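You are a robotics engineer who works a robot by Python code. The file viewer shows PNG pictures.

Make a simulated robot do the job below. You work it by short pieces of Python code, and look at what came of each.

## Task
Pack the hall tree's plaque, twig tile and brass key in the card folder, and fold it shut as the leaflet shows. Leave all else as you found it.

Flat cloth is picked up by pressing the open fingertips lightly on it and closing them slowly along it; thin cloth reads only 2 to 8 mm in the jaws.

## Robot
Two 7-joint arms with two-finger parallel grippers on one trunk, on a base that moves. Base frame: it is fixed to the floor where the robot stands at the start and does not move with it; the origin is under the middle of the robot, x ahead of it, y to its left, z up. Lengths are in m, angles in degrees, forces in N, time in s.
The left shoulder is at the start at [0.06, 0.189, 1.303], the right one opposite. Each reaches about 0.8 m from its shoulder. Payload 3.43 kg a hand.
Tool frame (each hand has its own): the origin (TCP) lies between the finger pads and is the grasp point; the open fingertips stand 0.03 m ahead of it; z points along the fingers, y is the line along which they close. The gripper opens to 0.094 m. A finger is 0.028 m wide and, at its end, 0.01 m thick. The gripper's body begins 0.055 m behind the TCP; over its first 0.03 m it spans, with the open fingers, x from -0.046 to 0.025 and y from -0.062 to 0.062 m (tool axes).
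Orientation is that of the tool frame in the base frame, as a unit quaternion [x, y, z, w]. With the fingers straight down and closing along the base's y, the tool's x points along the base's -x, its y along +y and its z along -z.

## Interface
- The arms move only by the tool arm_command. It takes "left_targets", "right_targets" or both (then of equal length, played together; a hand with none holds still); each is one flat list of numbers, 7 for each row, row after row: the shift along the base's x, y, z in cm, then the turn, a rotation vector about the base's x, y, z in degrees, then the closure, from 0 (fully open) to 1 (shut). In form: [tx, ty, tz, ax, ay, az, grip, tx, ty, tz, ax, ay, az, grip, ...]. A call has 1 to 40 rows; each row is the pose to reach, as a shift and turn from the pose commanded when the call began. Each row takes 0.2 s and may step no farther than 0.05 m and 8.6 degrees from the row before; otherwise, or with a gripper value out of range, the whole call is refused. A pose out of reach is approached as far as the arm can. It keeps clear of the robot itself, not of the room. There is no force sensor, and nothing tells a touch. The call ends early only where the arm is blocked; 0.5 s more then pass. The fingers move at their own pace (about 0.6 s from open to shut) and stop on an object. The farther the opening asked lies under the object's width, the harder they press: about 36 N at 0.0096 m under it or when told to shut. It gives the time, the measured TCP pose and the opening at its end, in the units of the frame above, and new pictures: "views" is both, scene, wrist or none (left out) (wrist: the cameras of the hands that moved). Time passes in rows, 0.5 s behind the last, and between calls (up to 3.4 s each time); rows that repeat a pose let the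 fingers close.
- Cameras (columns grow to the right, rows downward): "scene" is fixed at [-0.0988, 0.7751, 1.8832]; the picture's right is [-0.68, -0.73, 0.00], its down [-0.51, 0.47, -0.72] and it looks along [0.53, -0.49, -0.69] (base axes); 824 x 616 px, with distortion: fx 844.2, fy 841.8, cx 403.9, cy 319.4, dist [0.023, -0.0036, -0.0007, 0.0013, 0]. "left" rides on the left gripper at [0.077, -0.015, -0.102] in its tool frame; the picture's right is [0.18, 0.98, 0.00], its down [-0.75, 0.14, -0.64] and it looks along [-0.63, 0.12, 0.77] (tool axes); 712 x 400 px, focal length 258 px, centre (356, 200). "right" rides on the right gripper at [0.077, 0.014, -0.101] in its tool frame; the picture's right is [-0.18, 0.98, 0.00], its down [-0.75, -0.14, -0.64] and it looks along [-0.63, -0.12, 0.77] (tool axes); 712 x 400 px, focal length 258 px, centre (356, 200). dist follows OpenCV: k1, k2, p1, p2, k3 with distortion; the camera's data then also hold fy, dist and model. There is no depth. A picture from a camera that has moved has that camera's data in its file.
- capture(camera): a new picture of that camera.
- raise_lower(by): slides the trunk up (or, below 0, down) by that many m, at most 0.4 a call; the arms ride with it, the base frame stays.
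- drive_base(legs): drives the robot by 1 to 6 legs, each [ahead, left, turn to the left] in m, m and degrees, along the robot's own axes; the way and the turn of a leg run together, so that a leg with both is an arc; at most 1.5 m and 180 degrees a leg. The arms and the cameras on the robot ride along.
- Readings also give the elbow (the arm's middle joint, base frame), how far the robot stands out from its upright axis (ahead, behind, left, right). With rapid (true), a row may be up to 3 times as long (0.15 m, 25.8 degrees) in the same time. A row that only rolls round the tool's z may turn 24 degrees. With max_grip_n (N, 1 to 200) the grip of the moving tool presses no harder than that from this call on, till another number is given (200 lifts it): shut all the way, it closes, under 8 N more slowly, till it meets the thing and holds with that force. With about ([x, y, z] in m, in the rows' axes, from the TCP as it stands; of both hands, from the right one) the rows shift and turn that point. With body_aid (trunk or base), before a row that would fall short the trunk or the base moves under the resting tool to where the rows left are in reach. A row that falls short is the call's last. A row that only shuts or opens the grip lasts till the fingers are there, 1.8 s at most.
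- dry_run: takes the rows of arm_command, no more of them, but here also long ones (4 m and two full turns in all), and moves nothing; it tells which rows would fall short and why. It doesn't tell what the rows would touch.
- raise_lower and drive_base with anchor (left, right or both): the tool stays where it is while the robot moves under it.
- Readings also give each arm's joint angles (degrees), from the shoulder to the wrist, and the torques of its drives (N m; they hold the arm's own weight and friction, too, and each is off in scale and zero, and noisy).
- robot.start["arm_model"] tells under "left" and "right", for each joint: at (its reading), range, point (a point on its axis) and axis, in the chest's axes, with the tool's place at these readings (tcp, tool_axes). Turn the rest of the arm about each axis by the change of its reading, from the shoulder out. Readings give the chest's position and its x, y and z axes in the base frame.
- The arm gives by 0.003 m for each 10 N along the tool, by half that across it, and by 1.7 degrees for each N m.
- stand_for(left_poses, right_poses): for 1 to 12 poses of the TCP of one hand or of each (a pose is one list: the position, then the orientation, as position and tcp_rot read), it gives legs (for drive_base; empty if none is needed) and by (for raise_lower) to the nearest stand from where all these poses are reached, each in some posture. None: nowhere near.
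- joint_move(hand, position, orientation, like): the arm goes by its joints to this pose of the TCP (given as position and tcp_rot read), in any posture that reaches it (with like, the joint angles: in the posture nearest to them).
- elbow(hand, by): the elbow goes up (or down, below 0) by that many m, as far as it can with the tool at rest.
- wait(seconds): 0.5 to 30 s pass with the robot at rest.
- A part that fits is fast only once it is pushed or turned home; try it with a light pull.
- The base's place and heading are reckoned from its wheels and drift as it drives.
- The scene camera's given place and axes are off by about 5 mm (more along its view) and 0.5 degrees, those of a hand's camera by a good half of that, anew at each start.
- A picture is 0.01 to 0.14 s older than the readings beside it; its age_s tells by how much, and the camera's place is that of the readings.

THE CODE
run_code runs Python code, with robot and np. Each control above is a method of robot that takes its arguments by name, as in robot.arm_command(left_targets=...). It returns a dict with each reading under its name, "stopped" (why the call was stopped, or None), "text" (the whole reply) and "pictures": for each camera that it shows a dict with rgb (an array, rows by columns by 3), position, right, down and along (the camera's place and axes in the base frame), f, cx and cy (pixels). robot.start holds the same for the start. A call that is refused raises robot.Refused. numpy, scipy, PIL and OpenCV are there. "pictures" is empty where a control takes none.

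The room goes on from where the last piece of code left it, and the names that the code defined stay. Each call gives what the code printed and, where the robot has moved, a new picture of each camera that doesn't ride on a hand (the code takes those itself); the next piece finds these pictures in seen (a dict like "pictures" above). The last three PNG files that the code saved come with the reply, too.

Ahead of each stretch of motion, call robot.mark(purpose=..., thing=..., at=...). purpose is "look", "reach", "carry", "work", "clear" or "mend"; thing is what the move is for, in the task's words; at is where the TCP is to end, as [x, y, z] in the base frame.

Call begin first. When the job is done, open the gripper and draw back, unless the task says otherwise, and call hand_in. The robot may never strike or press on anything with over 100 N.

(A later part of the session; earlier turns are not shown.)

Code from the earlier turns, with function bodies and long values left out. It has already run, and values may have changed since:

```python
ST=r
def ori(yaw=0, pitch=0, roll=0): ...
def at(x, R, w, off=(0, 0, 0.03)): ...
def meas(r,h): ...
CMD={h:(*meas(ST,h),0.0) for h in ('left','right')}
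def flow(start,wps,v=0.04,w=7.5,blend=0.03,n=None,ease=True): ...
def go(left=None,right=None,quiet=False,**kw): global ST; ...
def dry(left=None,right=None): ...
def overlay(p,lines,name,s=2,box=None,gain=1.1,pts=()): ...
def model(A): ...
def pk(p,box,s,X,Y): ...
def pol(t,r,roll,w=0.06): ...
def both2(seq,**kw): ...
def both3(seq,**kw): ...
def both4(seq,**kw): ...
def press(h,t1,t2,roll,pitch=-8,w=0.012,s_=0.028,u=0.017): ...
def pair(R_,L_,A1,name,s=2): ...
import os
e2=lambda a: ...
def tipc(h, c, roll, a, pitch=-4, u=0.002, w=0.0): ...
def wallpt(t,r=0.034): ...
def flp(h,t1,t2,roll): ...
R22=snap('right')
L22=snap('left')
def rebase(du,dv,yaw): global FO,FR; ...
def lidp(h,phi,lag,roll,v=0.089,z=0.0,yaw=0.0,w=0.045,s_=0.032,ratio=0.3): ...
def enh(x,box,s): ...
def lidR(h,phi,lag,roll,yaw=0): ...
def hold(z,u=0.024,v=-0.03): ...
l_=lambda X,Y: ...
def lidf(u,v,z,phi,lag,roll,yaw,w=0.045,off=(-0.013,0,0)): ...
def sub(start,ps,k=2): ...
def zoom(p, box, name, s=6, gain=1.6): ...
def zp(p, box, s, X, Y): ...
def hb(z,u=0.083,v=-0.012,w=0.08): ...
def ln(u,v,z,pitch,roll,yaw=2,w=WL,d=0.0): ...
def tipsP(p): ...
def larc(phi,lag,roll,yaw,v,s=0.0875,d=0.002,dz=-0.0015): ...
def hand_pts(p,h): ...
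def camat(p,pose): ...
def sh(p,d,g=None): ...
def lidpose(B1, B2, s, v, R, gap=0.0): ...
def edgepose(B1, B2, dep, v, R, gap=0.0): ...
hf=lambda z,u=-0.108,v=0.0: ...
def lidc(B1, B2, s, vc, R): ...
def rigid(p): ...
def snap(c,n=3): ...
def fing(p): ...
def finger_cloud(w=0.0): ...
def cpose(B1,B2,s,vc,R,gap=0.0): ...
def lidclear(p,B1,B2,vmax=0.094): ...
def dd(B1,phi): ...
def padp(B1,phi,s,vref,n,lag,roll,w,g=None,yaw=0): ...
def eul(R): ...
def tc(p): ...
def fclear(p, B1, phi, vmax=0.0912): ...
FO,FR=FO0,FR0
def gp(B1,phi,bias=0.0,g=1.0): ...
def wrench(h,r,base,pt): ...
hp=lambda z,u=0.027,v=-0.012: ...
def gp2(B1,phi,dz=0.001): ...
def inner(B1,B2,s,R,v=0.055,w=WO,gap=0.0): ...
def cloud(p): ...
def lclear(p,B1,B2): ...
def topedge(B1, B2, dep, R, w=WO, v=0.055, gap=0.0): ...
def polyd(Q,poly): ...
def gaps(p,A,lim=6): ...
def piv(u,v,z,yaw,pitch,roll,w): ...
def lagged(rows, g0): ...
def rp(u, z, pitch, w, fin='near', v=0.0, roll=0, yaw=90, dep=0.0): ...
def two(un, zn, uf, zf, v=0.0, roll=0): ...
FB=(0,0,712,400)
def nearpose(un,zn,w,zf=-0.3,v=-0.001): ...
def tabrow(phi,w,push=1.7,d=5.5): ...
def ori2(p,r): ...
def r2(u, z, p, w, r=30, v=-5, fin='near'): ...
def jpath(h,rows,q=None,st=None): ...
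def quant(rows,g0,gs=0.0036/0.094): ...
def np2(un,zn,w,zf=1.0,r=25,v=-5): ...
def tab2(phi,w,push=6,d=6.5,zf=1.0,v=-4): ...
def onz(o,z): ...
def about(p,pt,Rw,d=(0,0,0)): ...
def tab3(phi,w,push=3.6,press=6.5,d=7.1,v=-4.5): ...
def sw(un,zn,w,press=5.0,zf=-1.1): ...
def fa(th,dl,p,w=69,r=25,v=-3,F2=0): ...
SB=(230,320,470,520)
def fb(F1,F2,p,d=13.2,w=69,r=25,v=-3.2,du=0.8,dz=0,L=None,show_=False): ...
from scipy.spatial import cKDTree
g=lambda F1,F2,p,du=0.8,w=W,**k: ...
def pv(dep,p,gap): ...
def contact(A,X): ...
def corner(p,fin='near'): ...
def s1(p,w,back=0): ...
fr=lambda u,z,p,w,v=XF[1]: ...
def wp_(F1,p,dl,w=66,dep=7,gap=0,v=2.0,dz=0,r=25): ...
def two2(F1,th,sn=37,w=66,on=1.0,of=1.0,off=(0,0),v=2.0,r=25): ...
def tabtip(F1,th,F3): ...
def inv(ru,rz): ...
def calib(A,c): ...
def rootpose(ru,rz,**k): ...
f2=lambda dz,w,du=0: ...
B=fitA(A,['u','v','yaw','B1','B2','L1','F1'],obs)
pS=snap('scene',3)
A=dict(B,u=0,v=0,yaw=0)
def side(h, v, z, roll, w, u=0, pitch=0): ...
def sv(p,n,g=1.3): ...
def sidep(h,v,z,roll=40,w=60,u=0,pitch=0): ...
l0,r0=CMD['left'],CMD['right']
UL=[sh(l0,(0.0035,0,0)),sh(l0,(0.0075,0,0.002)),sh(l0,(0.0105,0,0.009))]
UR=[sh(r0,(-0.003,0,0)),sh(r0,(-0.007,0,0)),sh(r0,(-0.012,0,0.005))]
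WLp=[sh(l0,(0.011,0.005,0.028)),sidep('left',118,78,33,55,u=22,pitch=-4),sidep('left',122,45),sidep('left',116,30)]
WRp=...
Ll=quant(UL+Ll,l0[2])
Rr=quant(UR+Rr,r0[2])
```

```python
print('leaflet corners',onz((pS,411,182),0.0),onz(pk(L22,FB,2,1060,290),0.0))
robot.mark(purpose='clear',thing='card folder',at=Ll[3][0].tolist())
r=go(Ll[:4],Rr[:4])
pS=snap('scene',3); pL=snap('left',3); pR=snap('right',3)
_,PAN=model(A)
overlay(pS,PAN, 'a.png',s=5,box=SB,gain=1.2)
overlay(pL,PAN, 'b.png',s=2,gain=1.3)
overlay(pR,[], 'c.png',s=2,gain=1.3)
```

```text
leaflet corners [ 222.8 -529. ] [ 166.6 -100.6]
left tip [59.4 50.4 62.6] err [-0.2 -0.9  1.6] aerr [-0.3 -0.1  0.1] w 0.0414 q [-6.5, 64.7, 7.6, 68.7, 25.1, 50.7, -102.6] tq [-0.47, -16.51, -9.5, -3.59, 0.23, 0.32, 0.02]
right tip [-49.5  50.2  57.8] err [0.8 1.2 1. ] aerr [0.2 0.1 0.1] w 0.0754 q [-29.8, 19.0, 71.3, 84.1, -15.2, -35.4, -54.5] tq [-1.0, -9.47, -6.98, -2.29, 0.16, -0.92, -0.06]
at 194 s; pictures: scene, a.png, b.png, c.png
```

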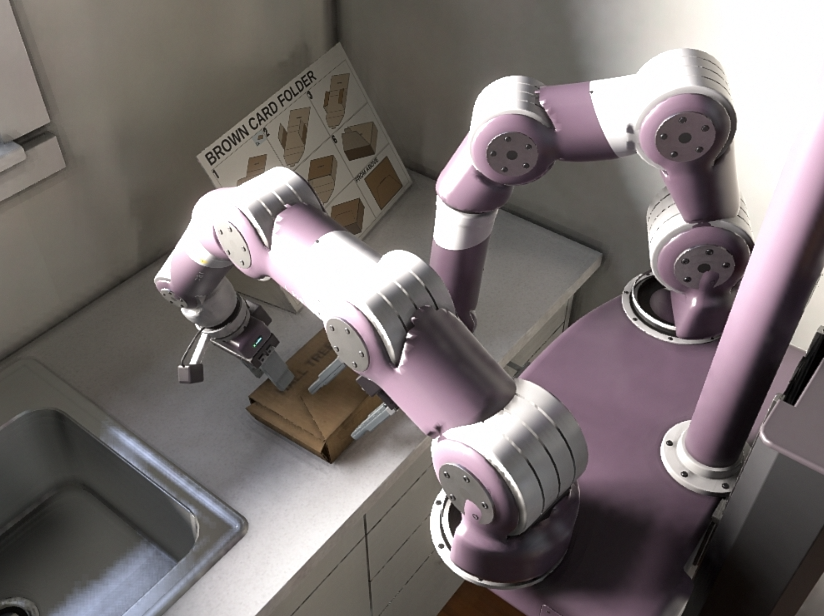

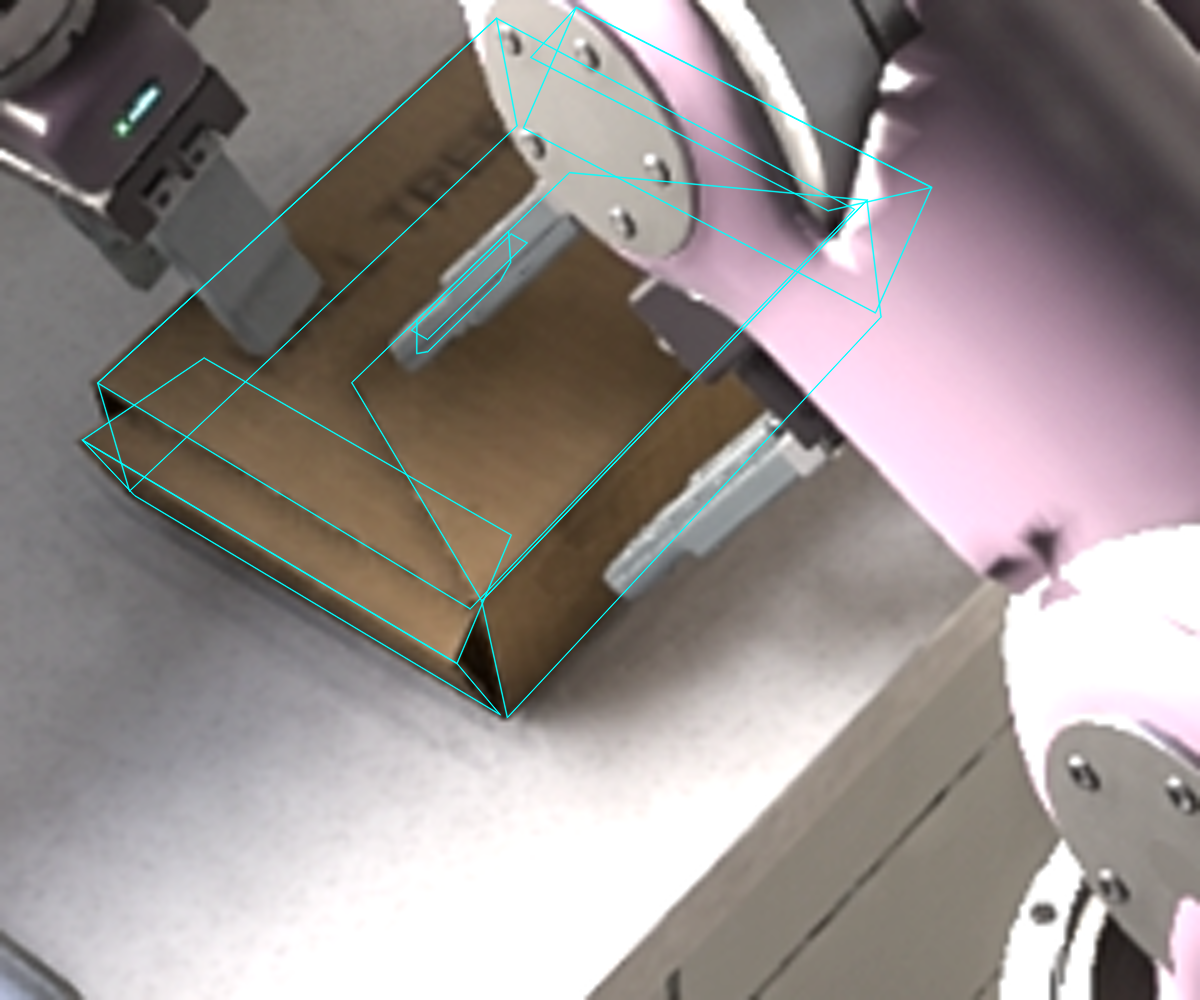

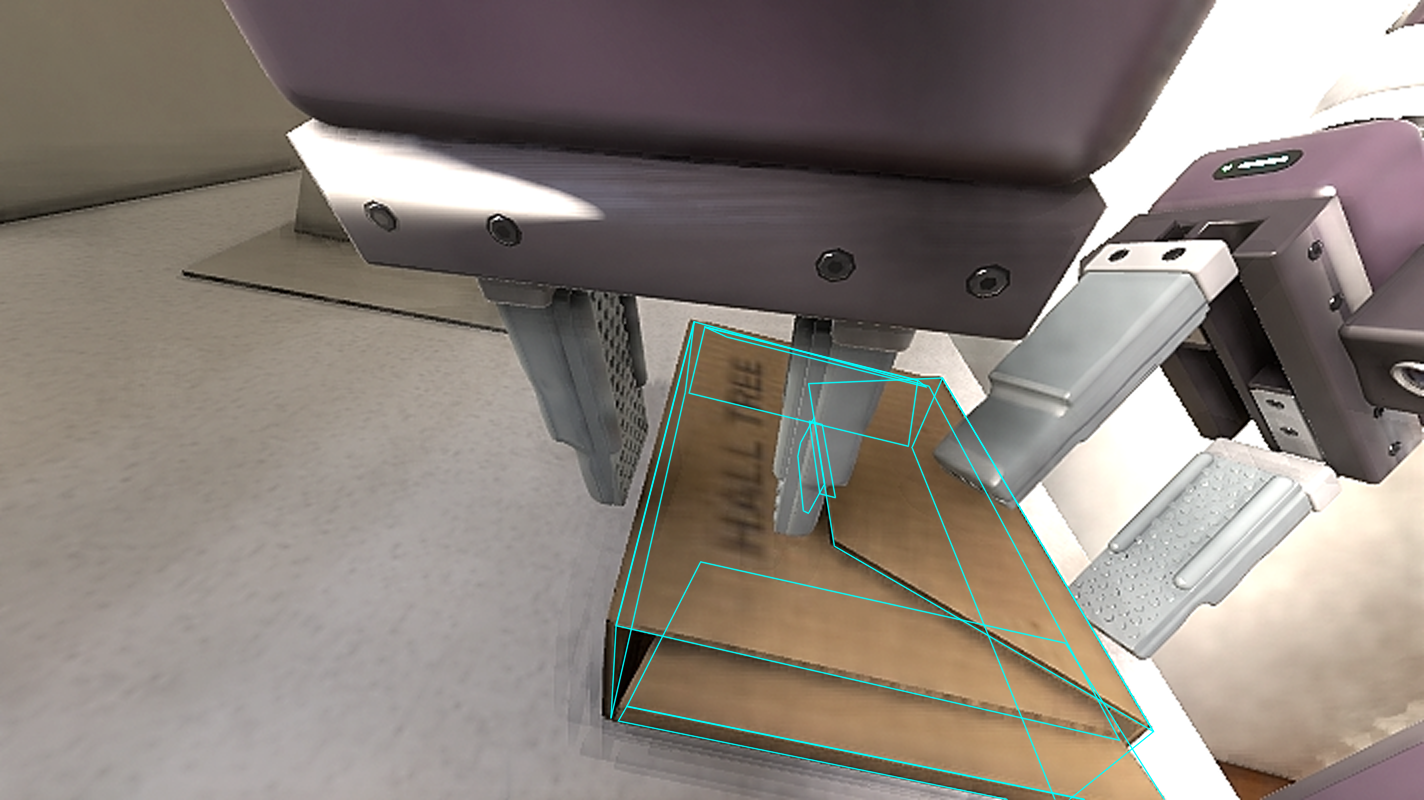

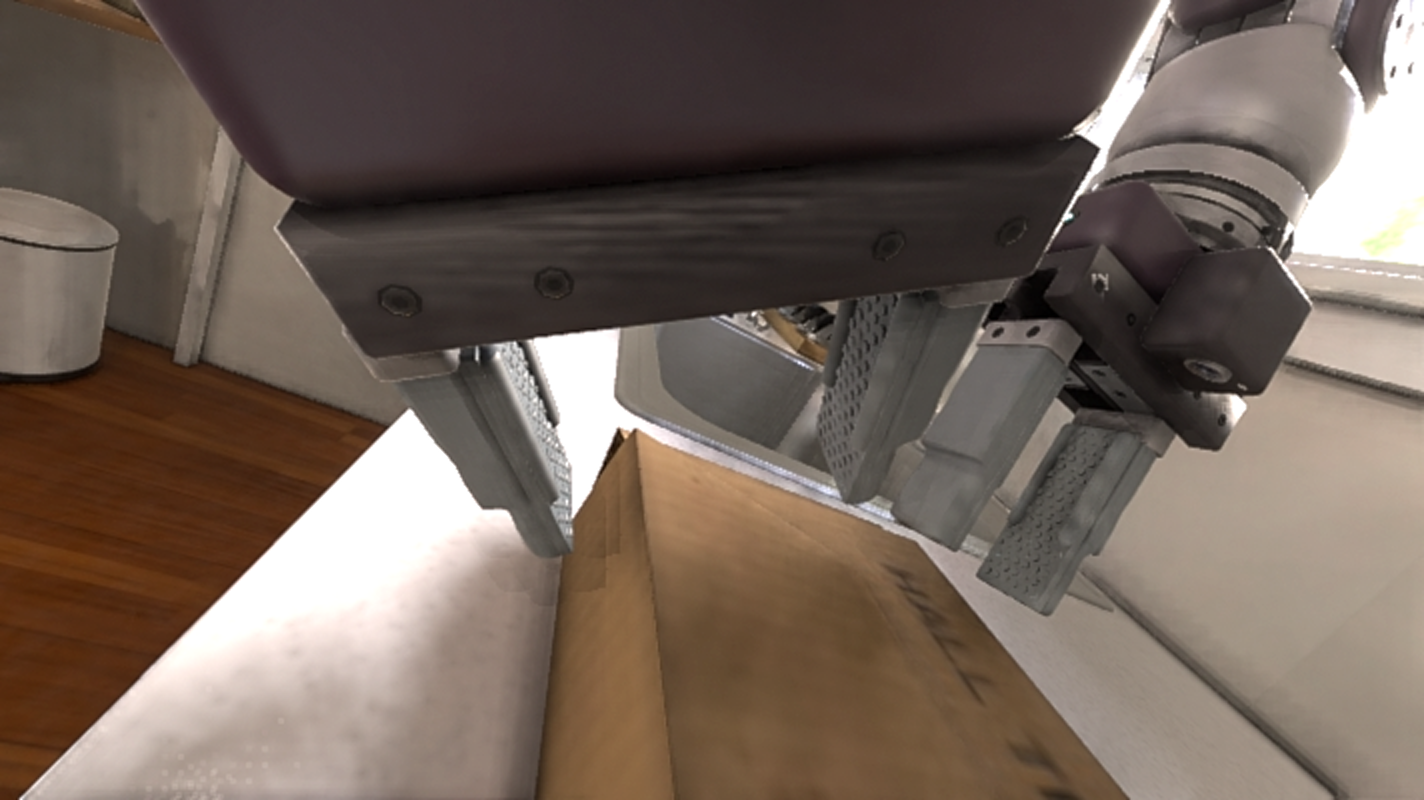

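```python
robot.mark(purpose='reach',thing='card folder (side walls)',at=Ll[-1][0].tolist())
r=go(Ll[4:],Rr[4:])
pS=snap('scene',3); pL=snap('left',3); pR=snap('right',3)
_,PAN=model(A)
overlay(pS,PAN, 'a.png',s=5,box=SB,gain=1.2)
overlay(pL,PAN, 'b.png',s=2,gain=1.3)
overlay(pR,PAN, 'c.png',s=2,gain=1.3)
```

```text
left tip [ -1.8 124.8  21.4] err [-1.9 -1.4 -0. ] aerr [-0.2 -0.1  0.1] w 0.0605 q [13.5, 56.4, 27.9, 81.5, 65.2, 44.5, -160.3] tq [-0.68, -14.52, -7.83, -1.12, 0.2, 0.6, 0.1]
right tip [  -0.5 -142.    15.1] err [-0.4  1.2  0.7] aerr [ 0.4  0.1 -0.1] w 0.0597 q [13.7, 64.4, 19.3, 77.0, -124.7, -48.9, 24.8] tq [-1.29, -15.9, -6.87, -1.95, 0.51, -0.71, -0.11]
at 197 s; pictures: scene, a.png, b.png, c.png
```

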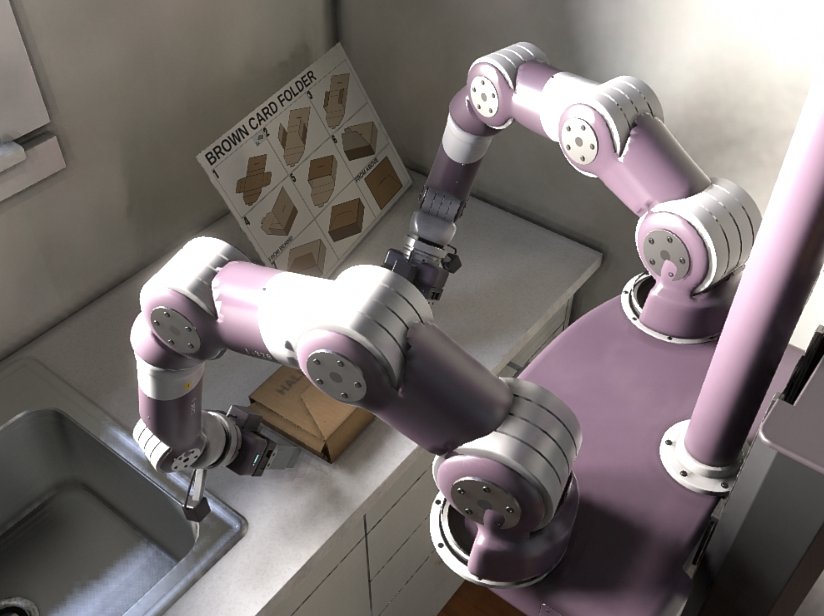

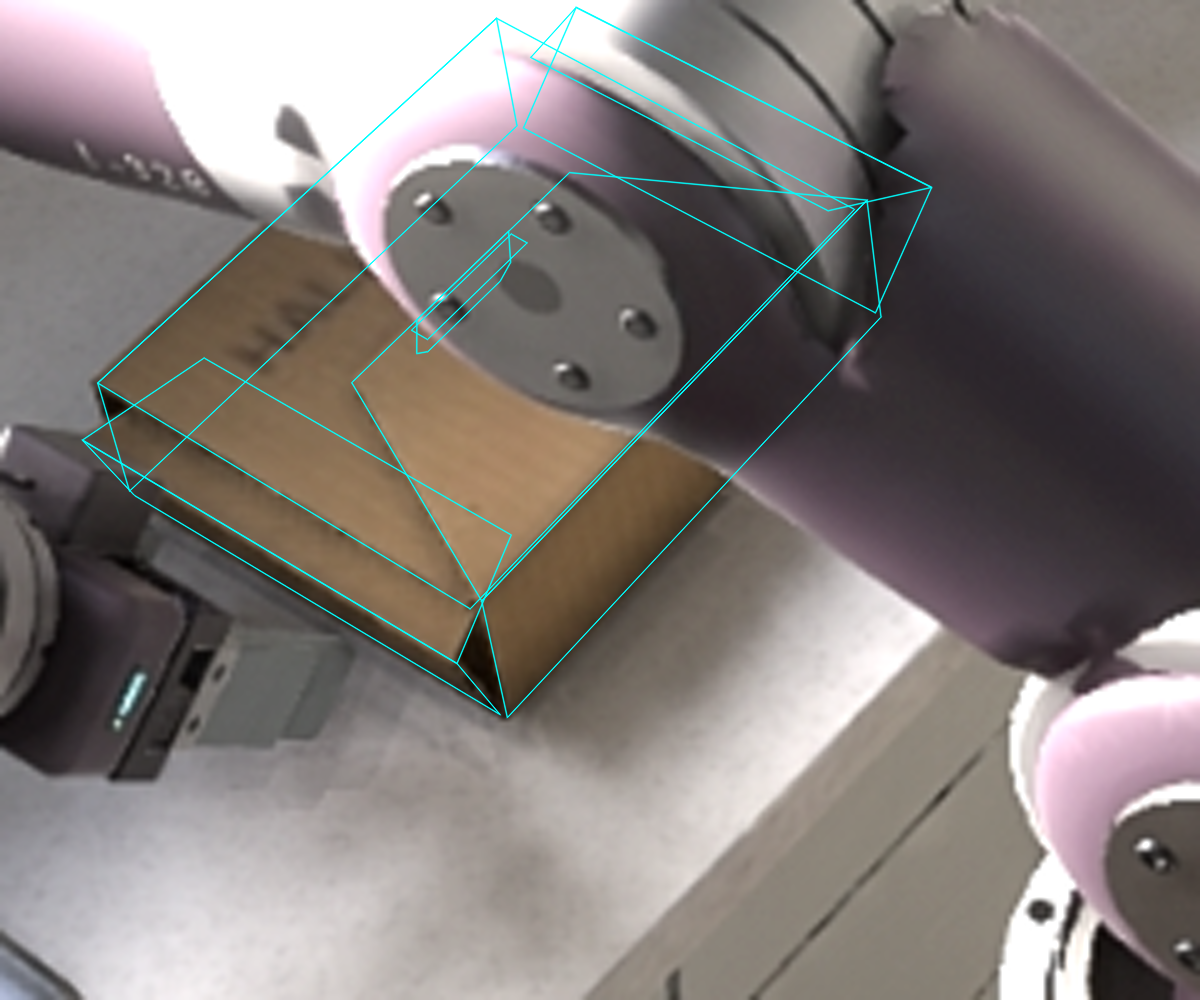

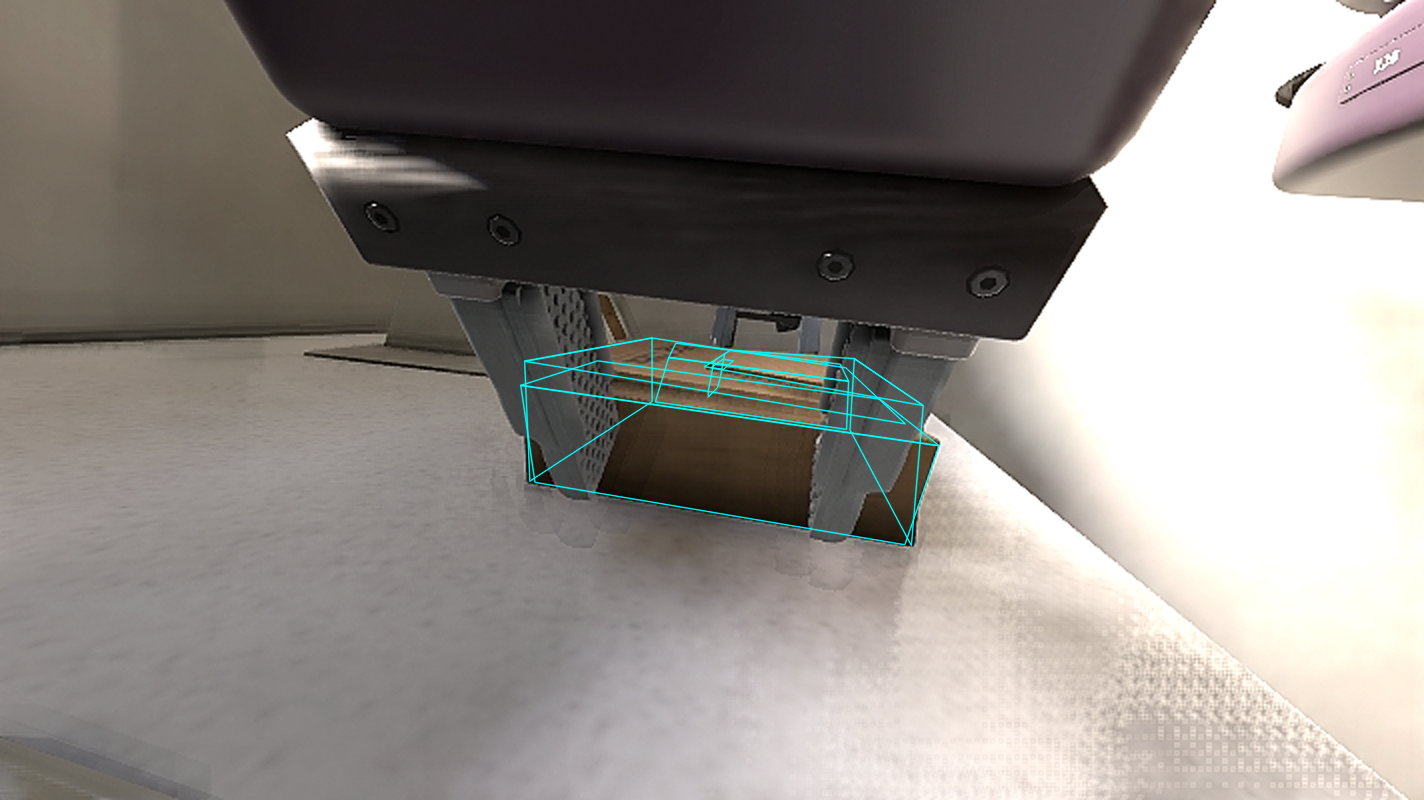

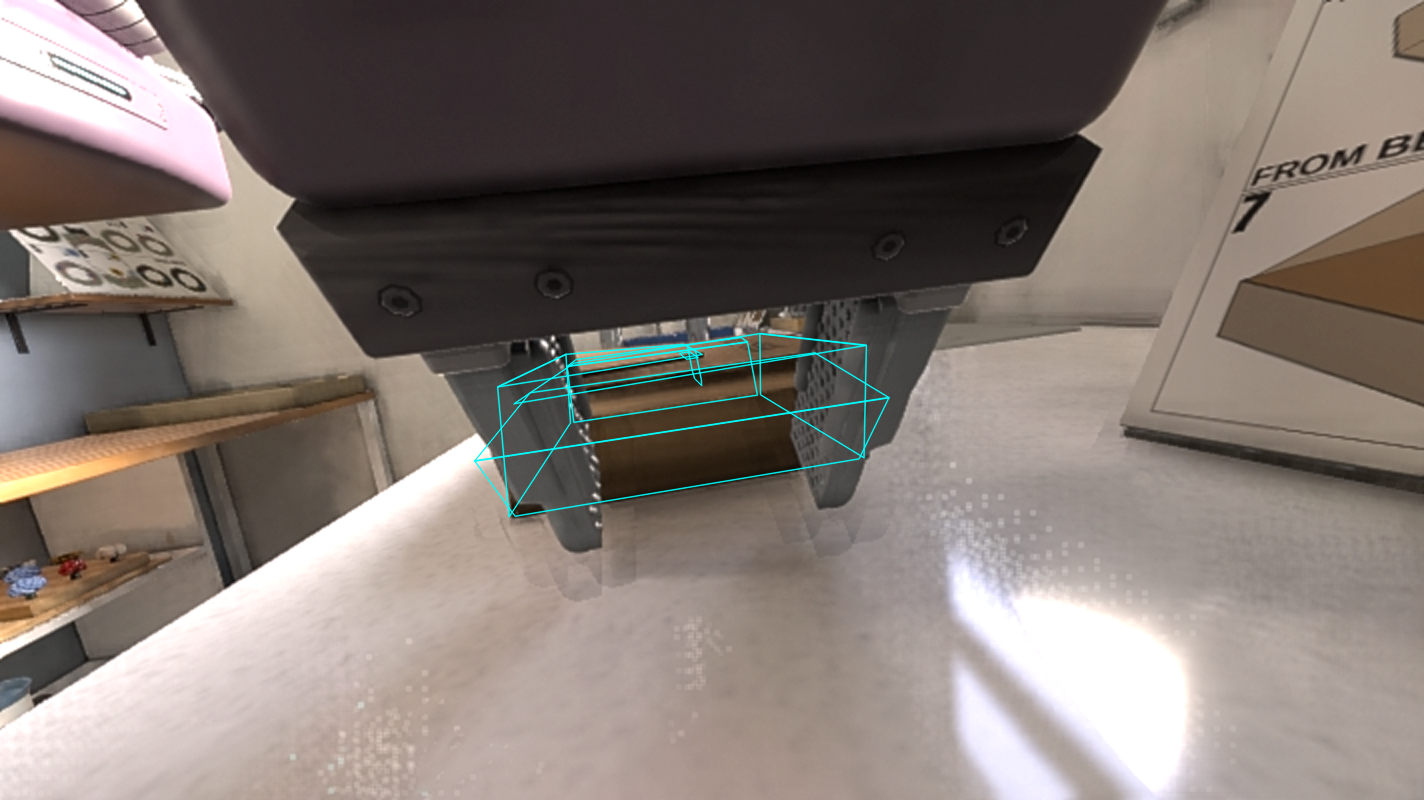

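```python
bb=(440,290,980,570)
zoom(pL,bb,'b.png',s=5,gain=1.8); zoom(pR,bb,'c.png',s=5,gain=1.8)
_,PAN=model(dict(A,R1=70,R2=104))
overlay(pR,PAN,'a.png',s=5,box=(712-490,400-285,712-220,400-145),gain=1.8)
```

```text
at 197 s; pictures: b.png, c.png, a.png
```

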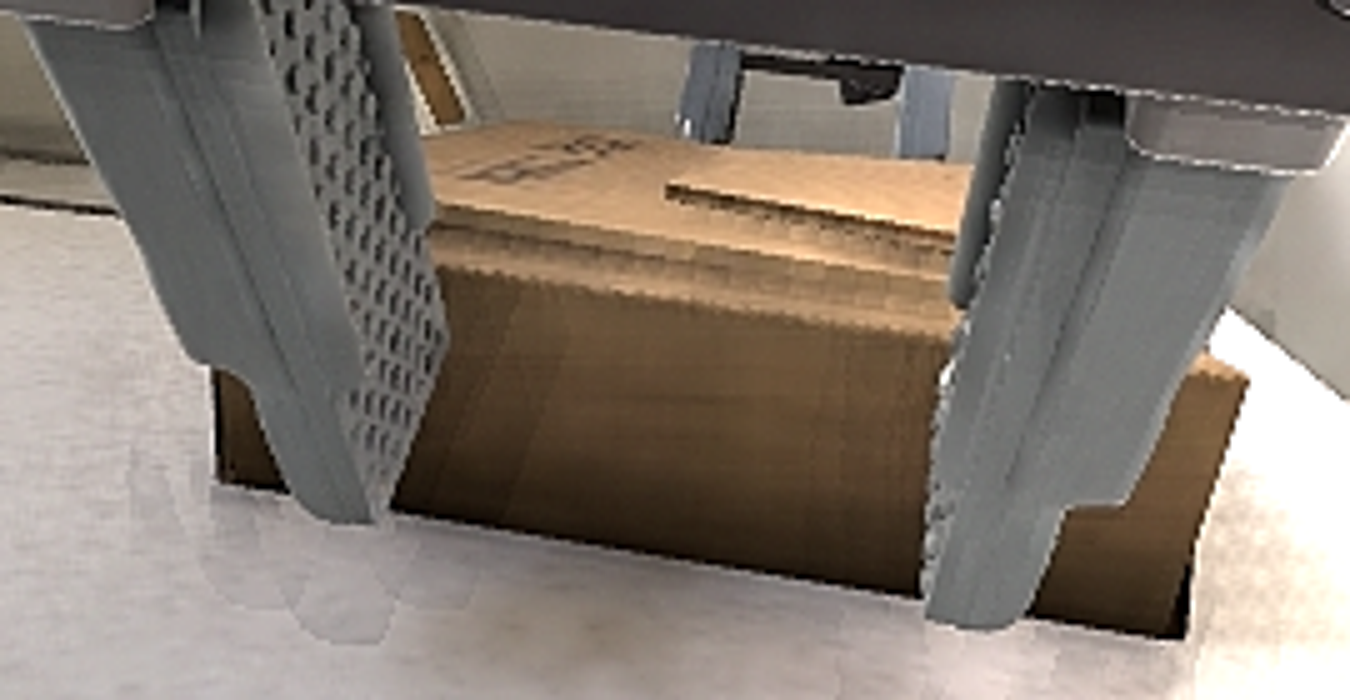

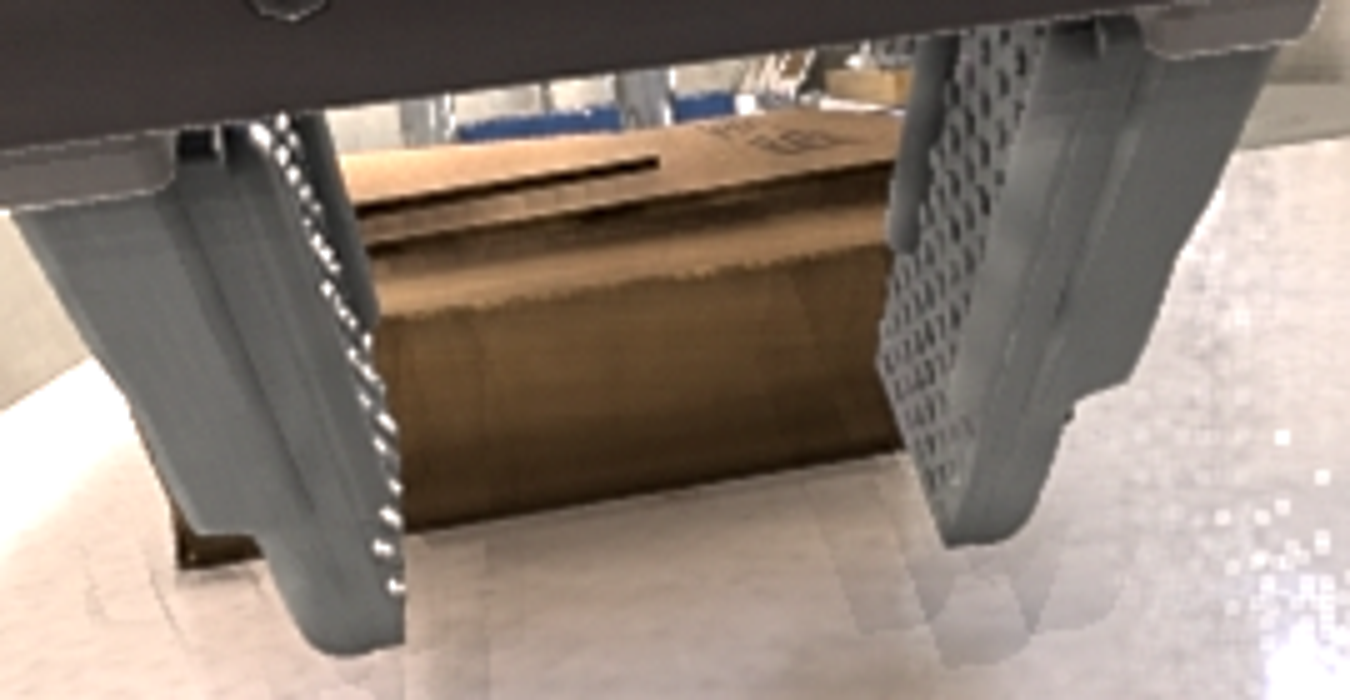

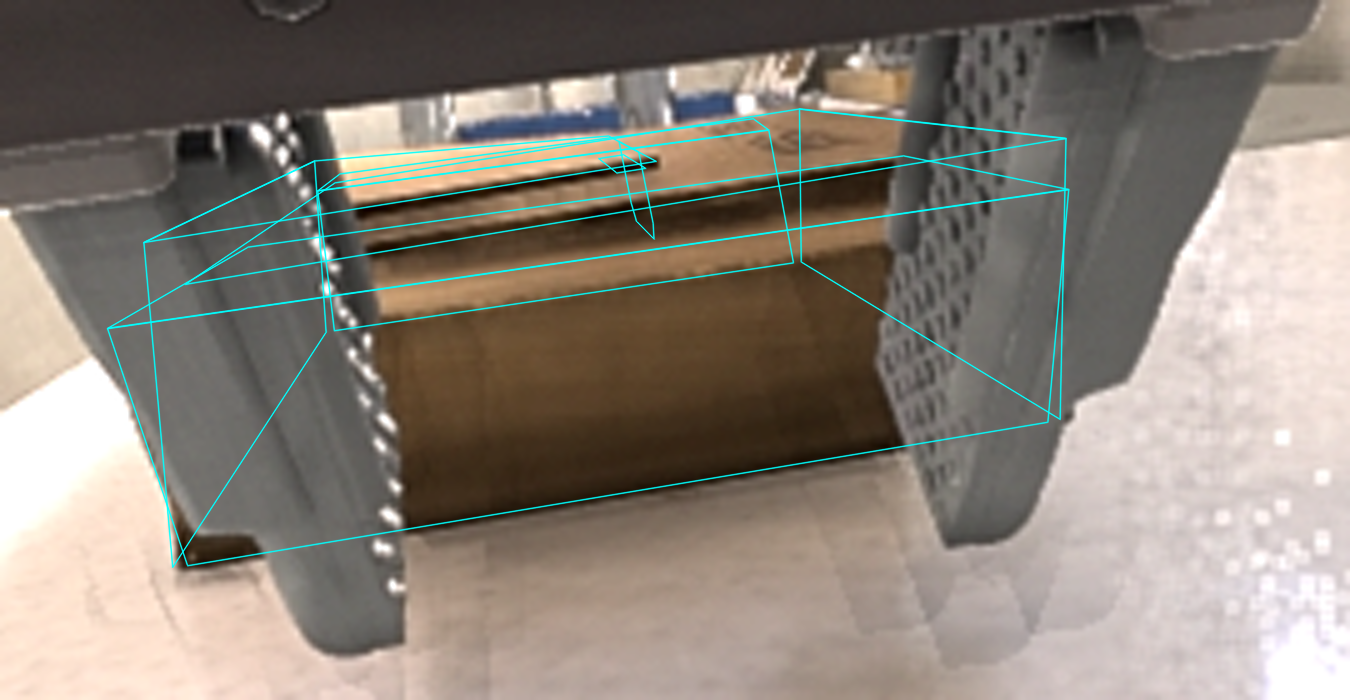

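```python
A.update(R1=62,R2=106)
baseL=np.array(ST['left_joint torques']); baseR=np.array(ST['right_joint torques'])
pL0,pR0,pS0=pL,pR,pS
Ll=[sidep('left',v,z) for v,z in((112,30),(107,30),(104,30),(101,30.5),(98,31),(96,31))]
Rr=[sidep('right',v,z) for v,z in((126,25),(115,28),(108,29),(103,30),(98.5,31),(96,31))]
robot.mark(purpose='work',thing='card folder (side walls)',at=Ll[-1][0].tolist())
r=go(Ll,Rr)
def look(Ax):
    global pS,pL,pR
    pS=snap('scene',3); pL=snap('left',3); pR=snap('right',3)
    _,PAN=model(Ax)
    overlay(pS,PAN, 'a.png',s=5,box=SB,gain=1.2)
    bx=(712-500,400-295,712-210,400-140)
    overlay(pL,PAN,'b.png',s=5,box=bx,gain=1.8); overlay(pR,PAN,'c.png',s=5,box=bx,gain=1.8)
look(dict(A,L1=82,R1=82,L2=96,R2=96))
for h,b in(('left',baseL),('right',baseR)): print(h,wrench(h,ST,b,meas(ST,h)[0]+meas(ST,h)[1]@np.array([-0.0135,0,0.03]))[0].round(1))
```

```text
left tip [  0.8 106.1  23.6] err [ 0.7 -0.1  1.2] aerr [-0.2 -0.1  0.1] w 0.0605 q [10.8, 55.5, 28.7, 81.9, 67.8, 43.7, -160.2] tq [-0.94, -13.93, -7.75, -1.18, 0.26, 0.71, 0.12]
right tip [  -1.1 -105.5   22. ] err [-1.1  0.7 -0.4] aerr [ 0.4  0.1 -0. ] w 0.0597 q [8.9, 61.7, 20.8, 79.6, -119.9, -46.8, 24.4] tq [-1.14, -14.83, -7.12, -2.23, 0.46, -0.95, -0.1]
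left [ 1.2 -0.6 -1.8 -0.3  0.2 -0.2]
right [ 3.7 -1.4 -3.3  1.   0.8  0.7]
at 199 s; pictures: scene, a.png, b.png, c.png
```

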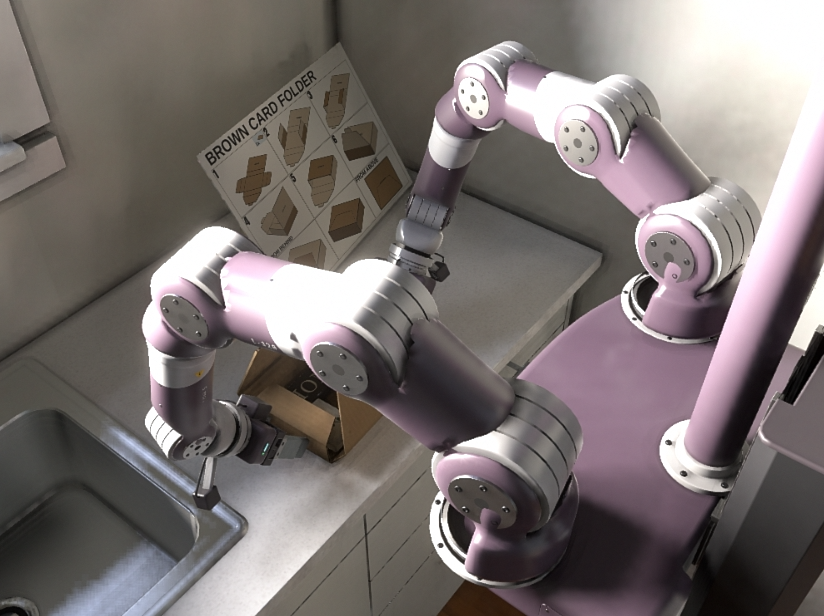

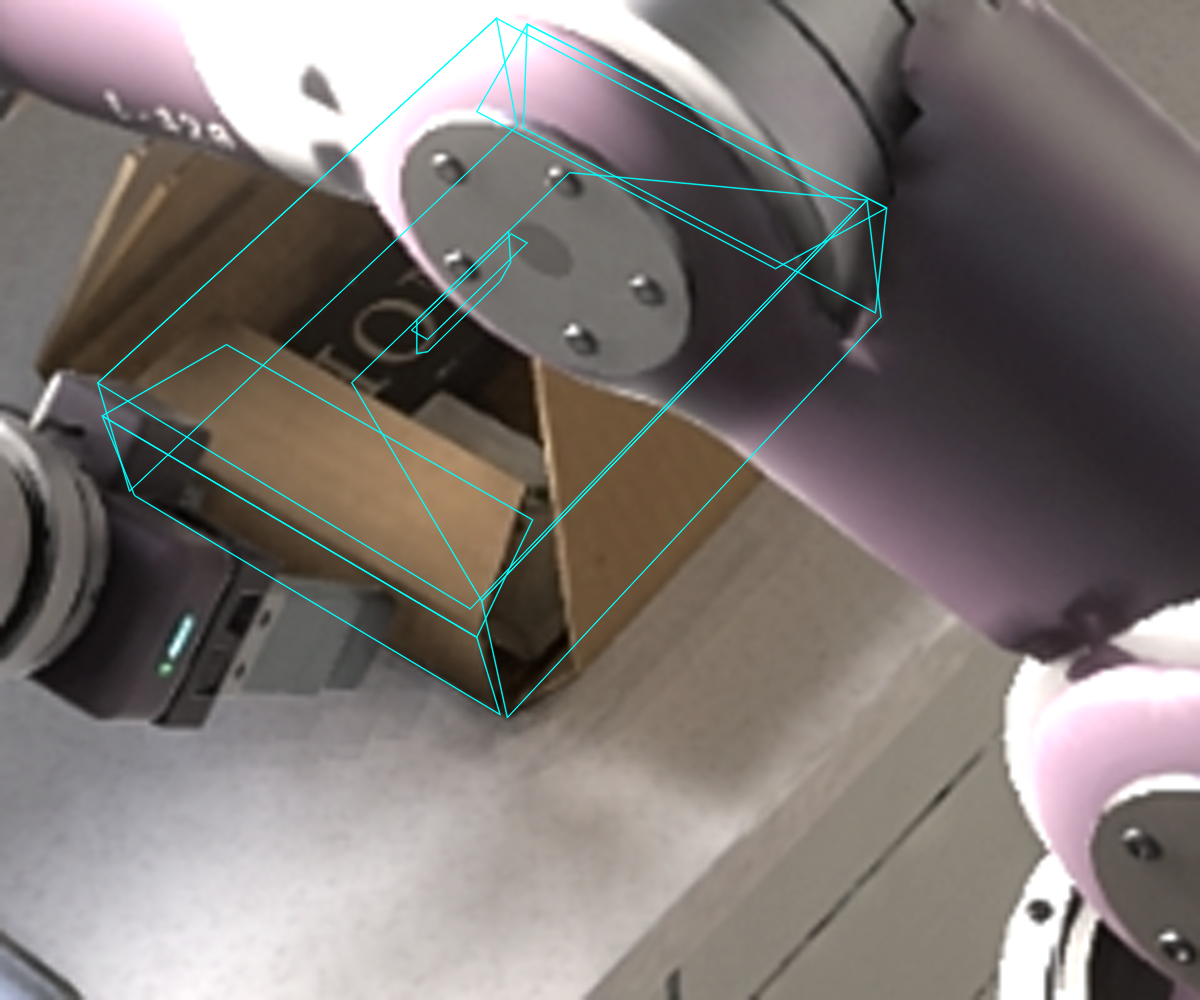

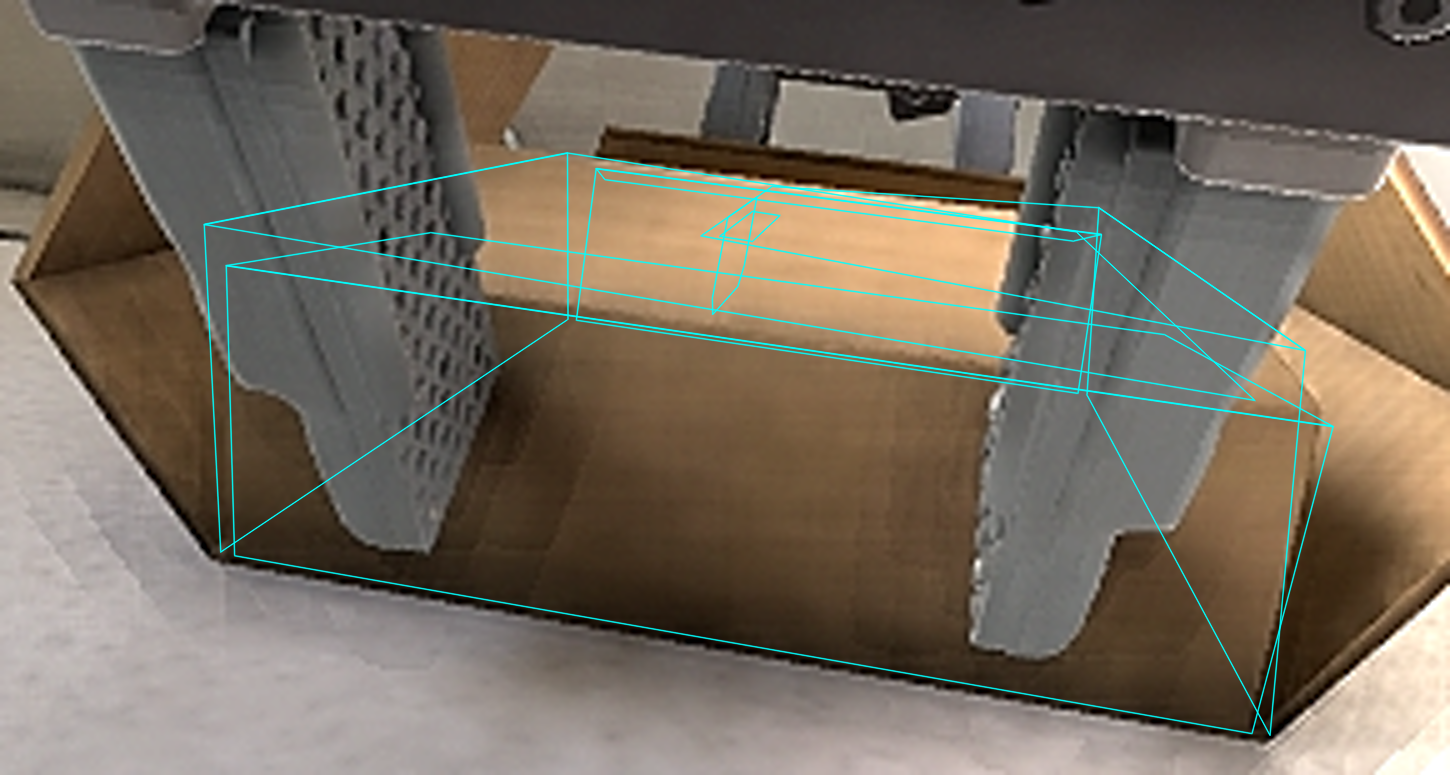

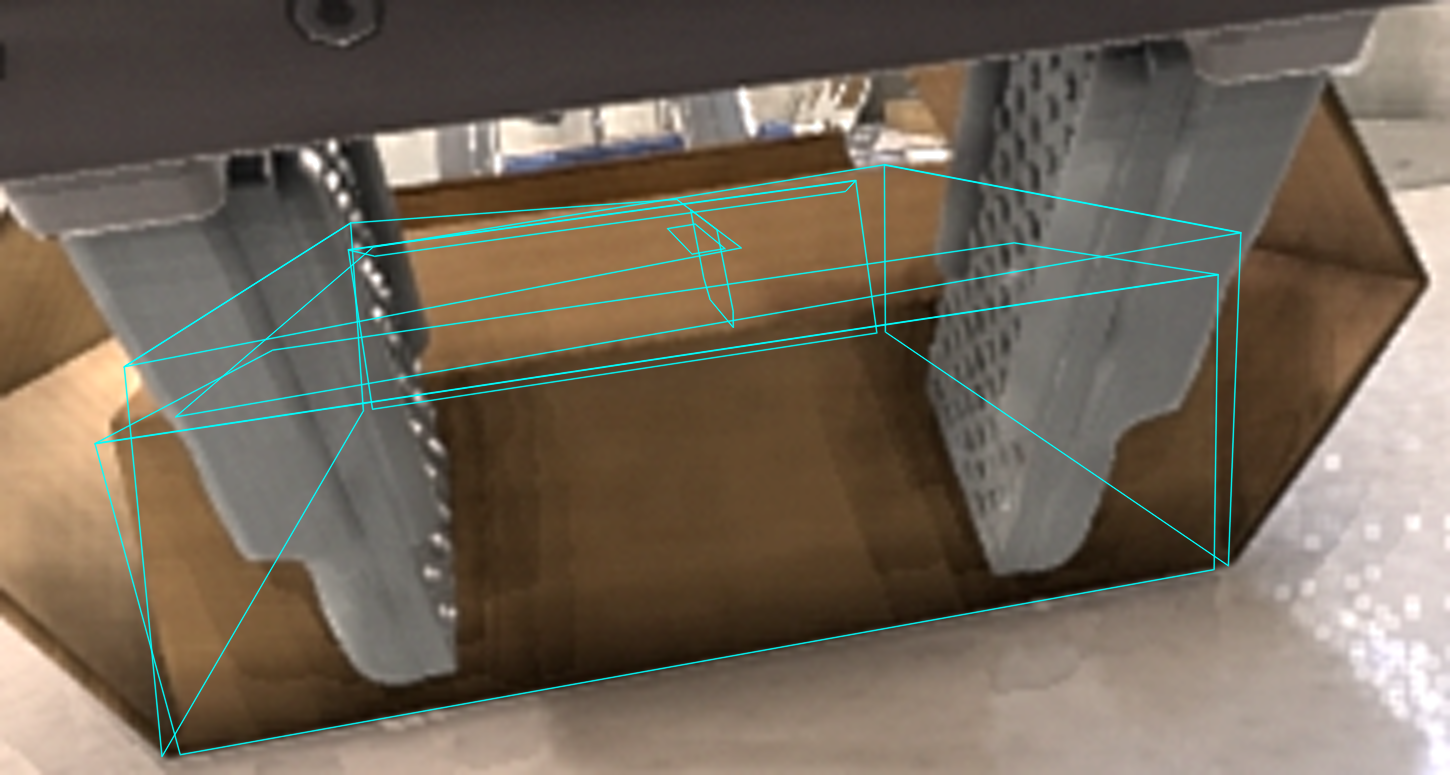

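```python
overlay(pS,[], 'a.png',s=5,box=(210,300,450,500),gain=1.4)
overlay(pL,[], 'b.png',s=2,gain=1.4)
overlay(pR,[], 'c.png',s=2,gain=1.4)
```

```text
at 199 s; pictures: a.png, b.png, c.png
```

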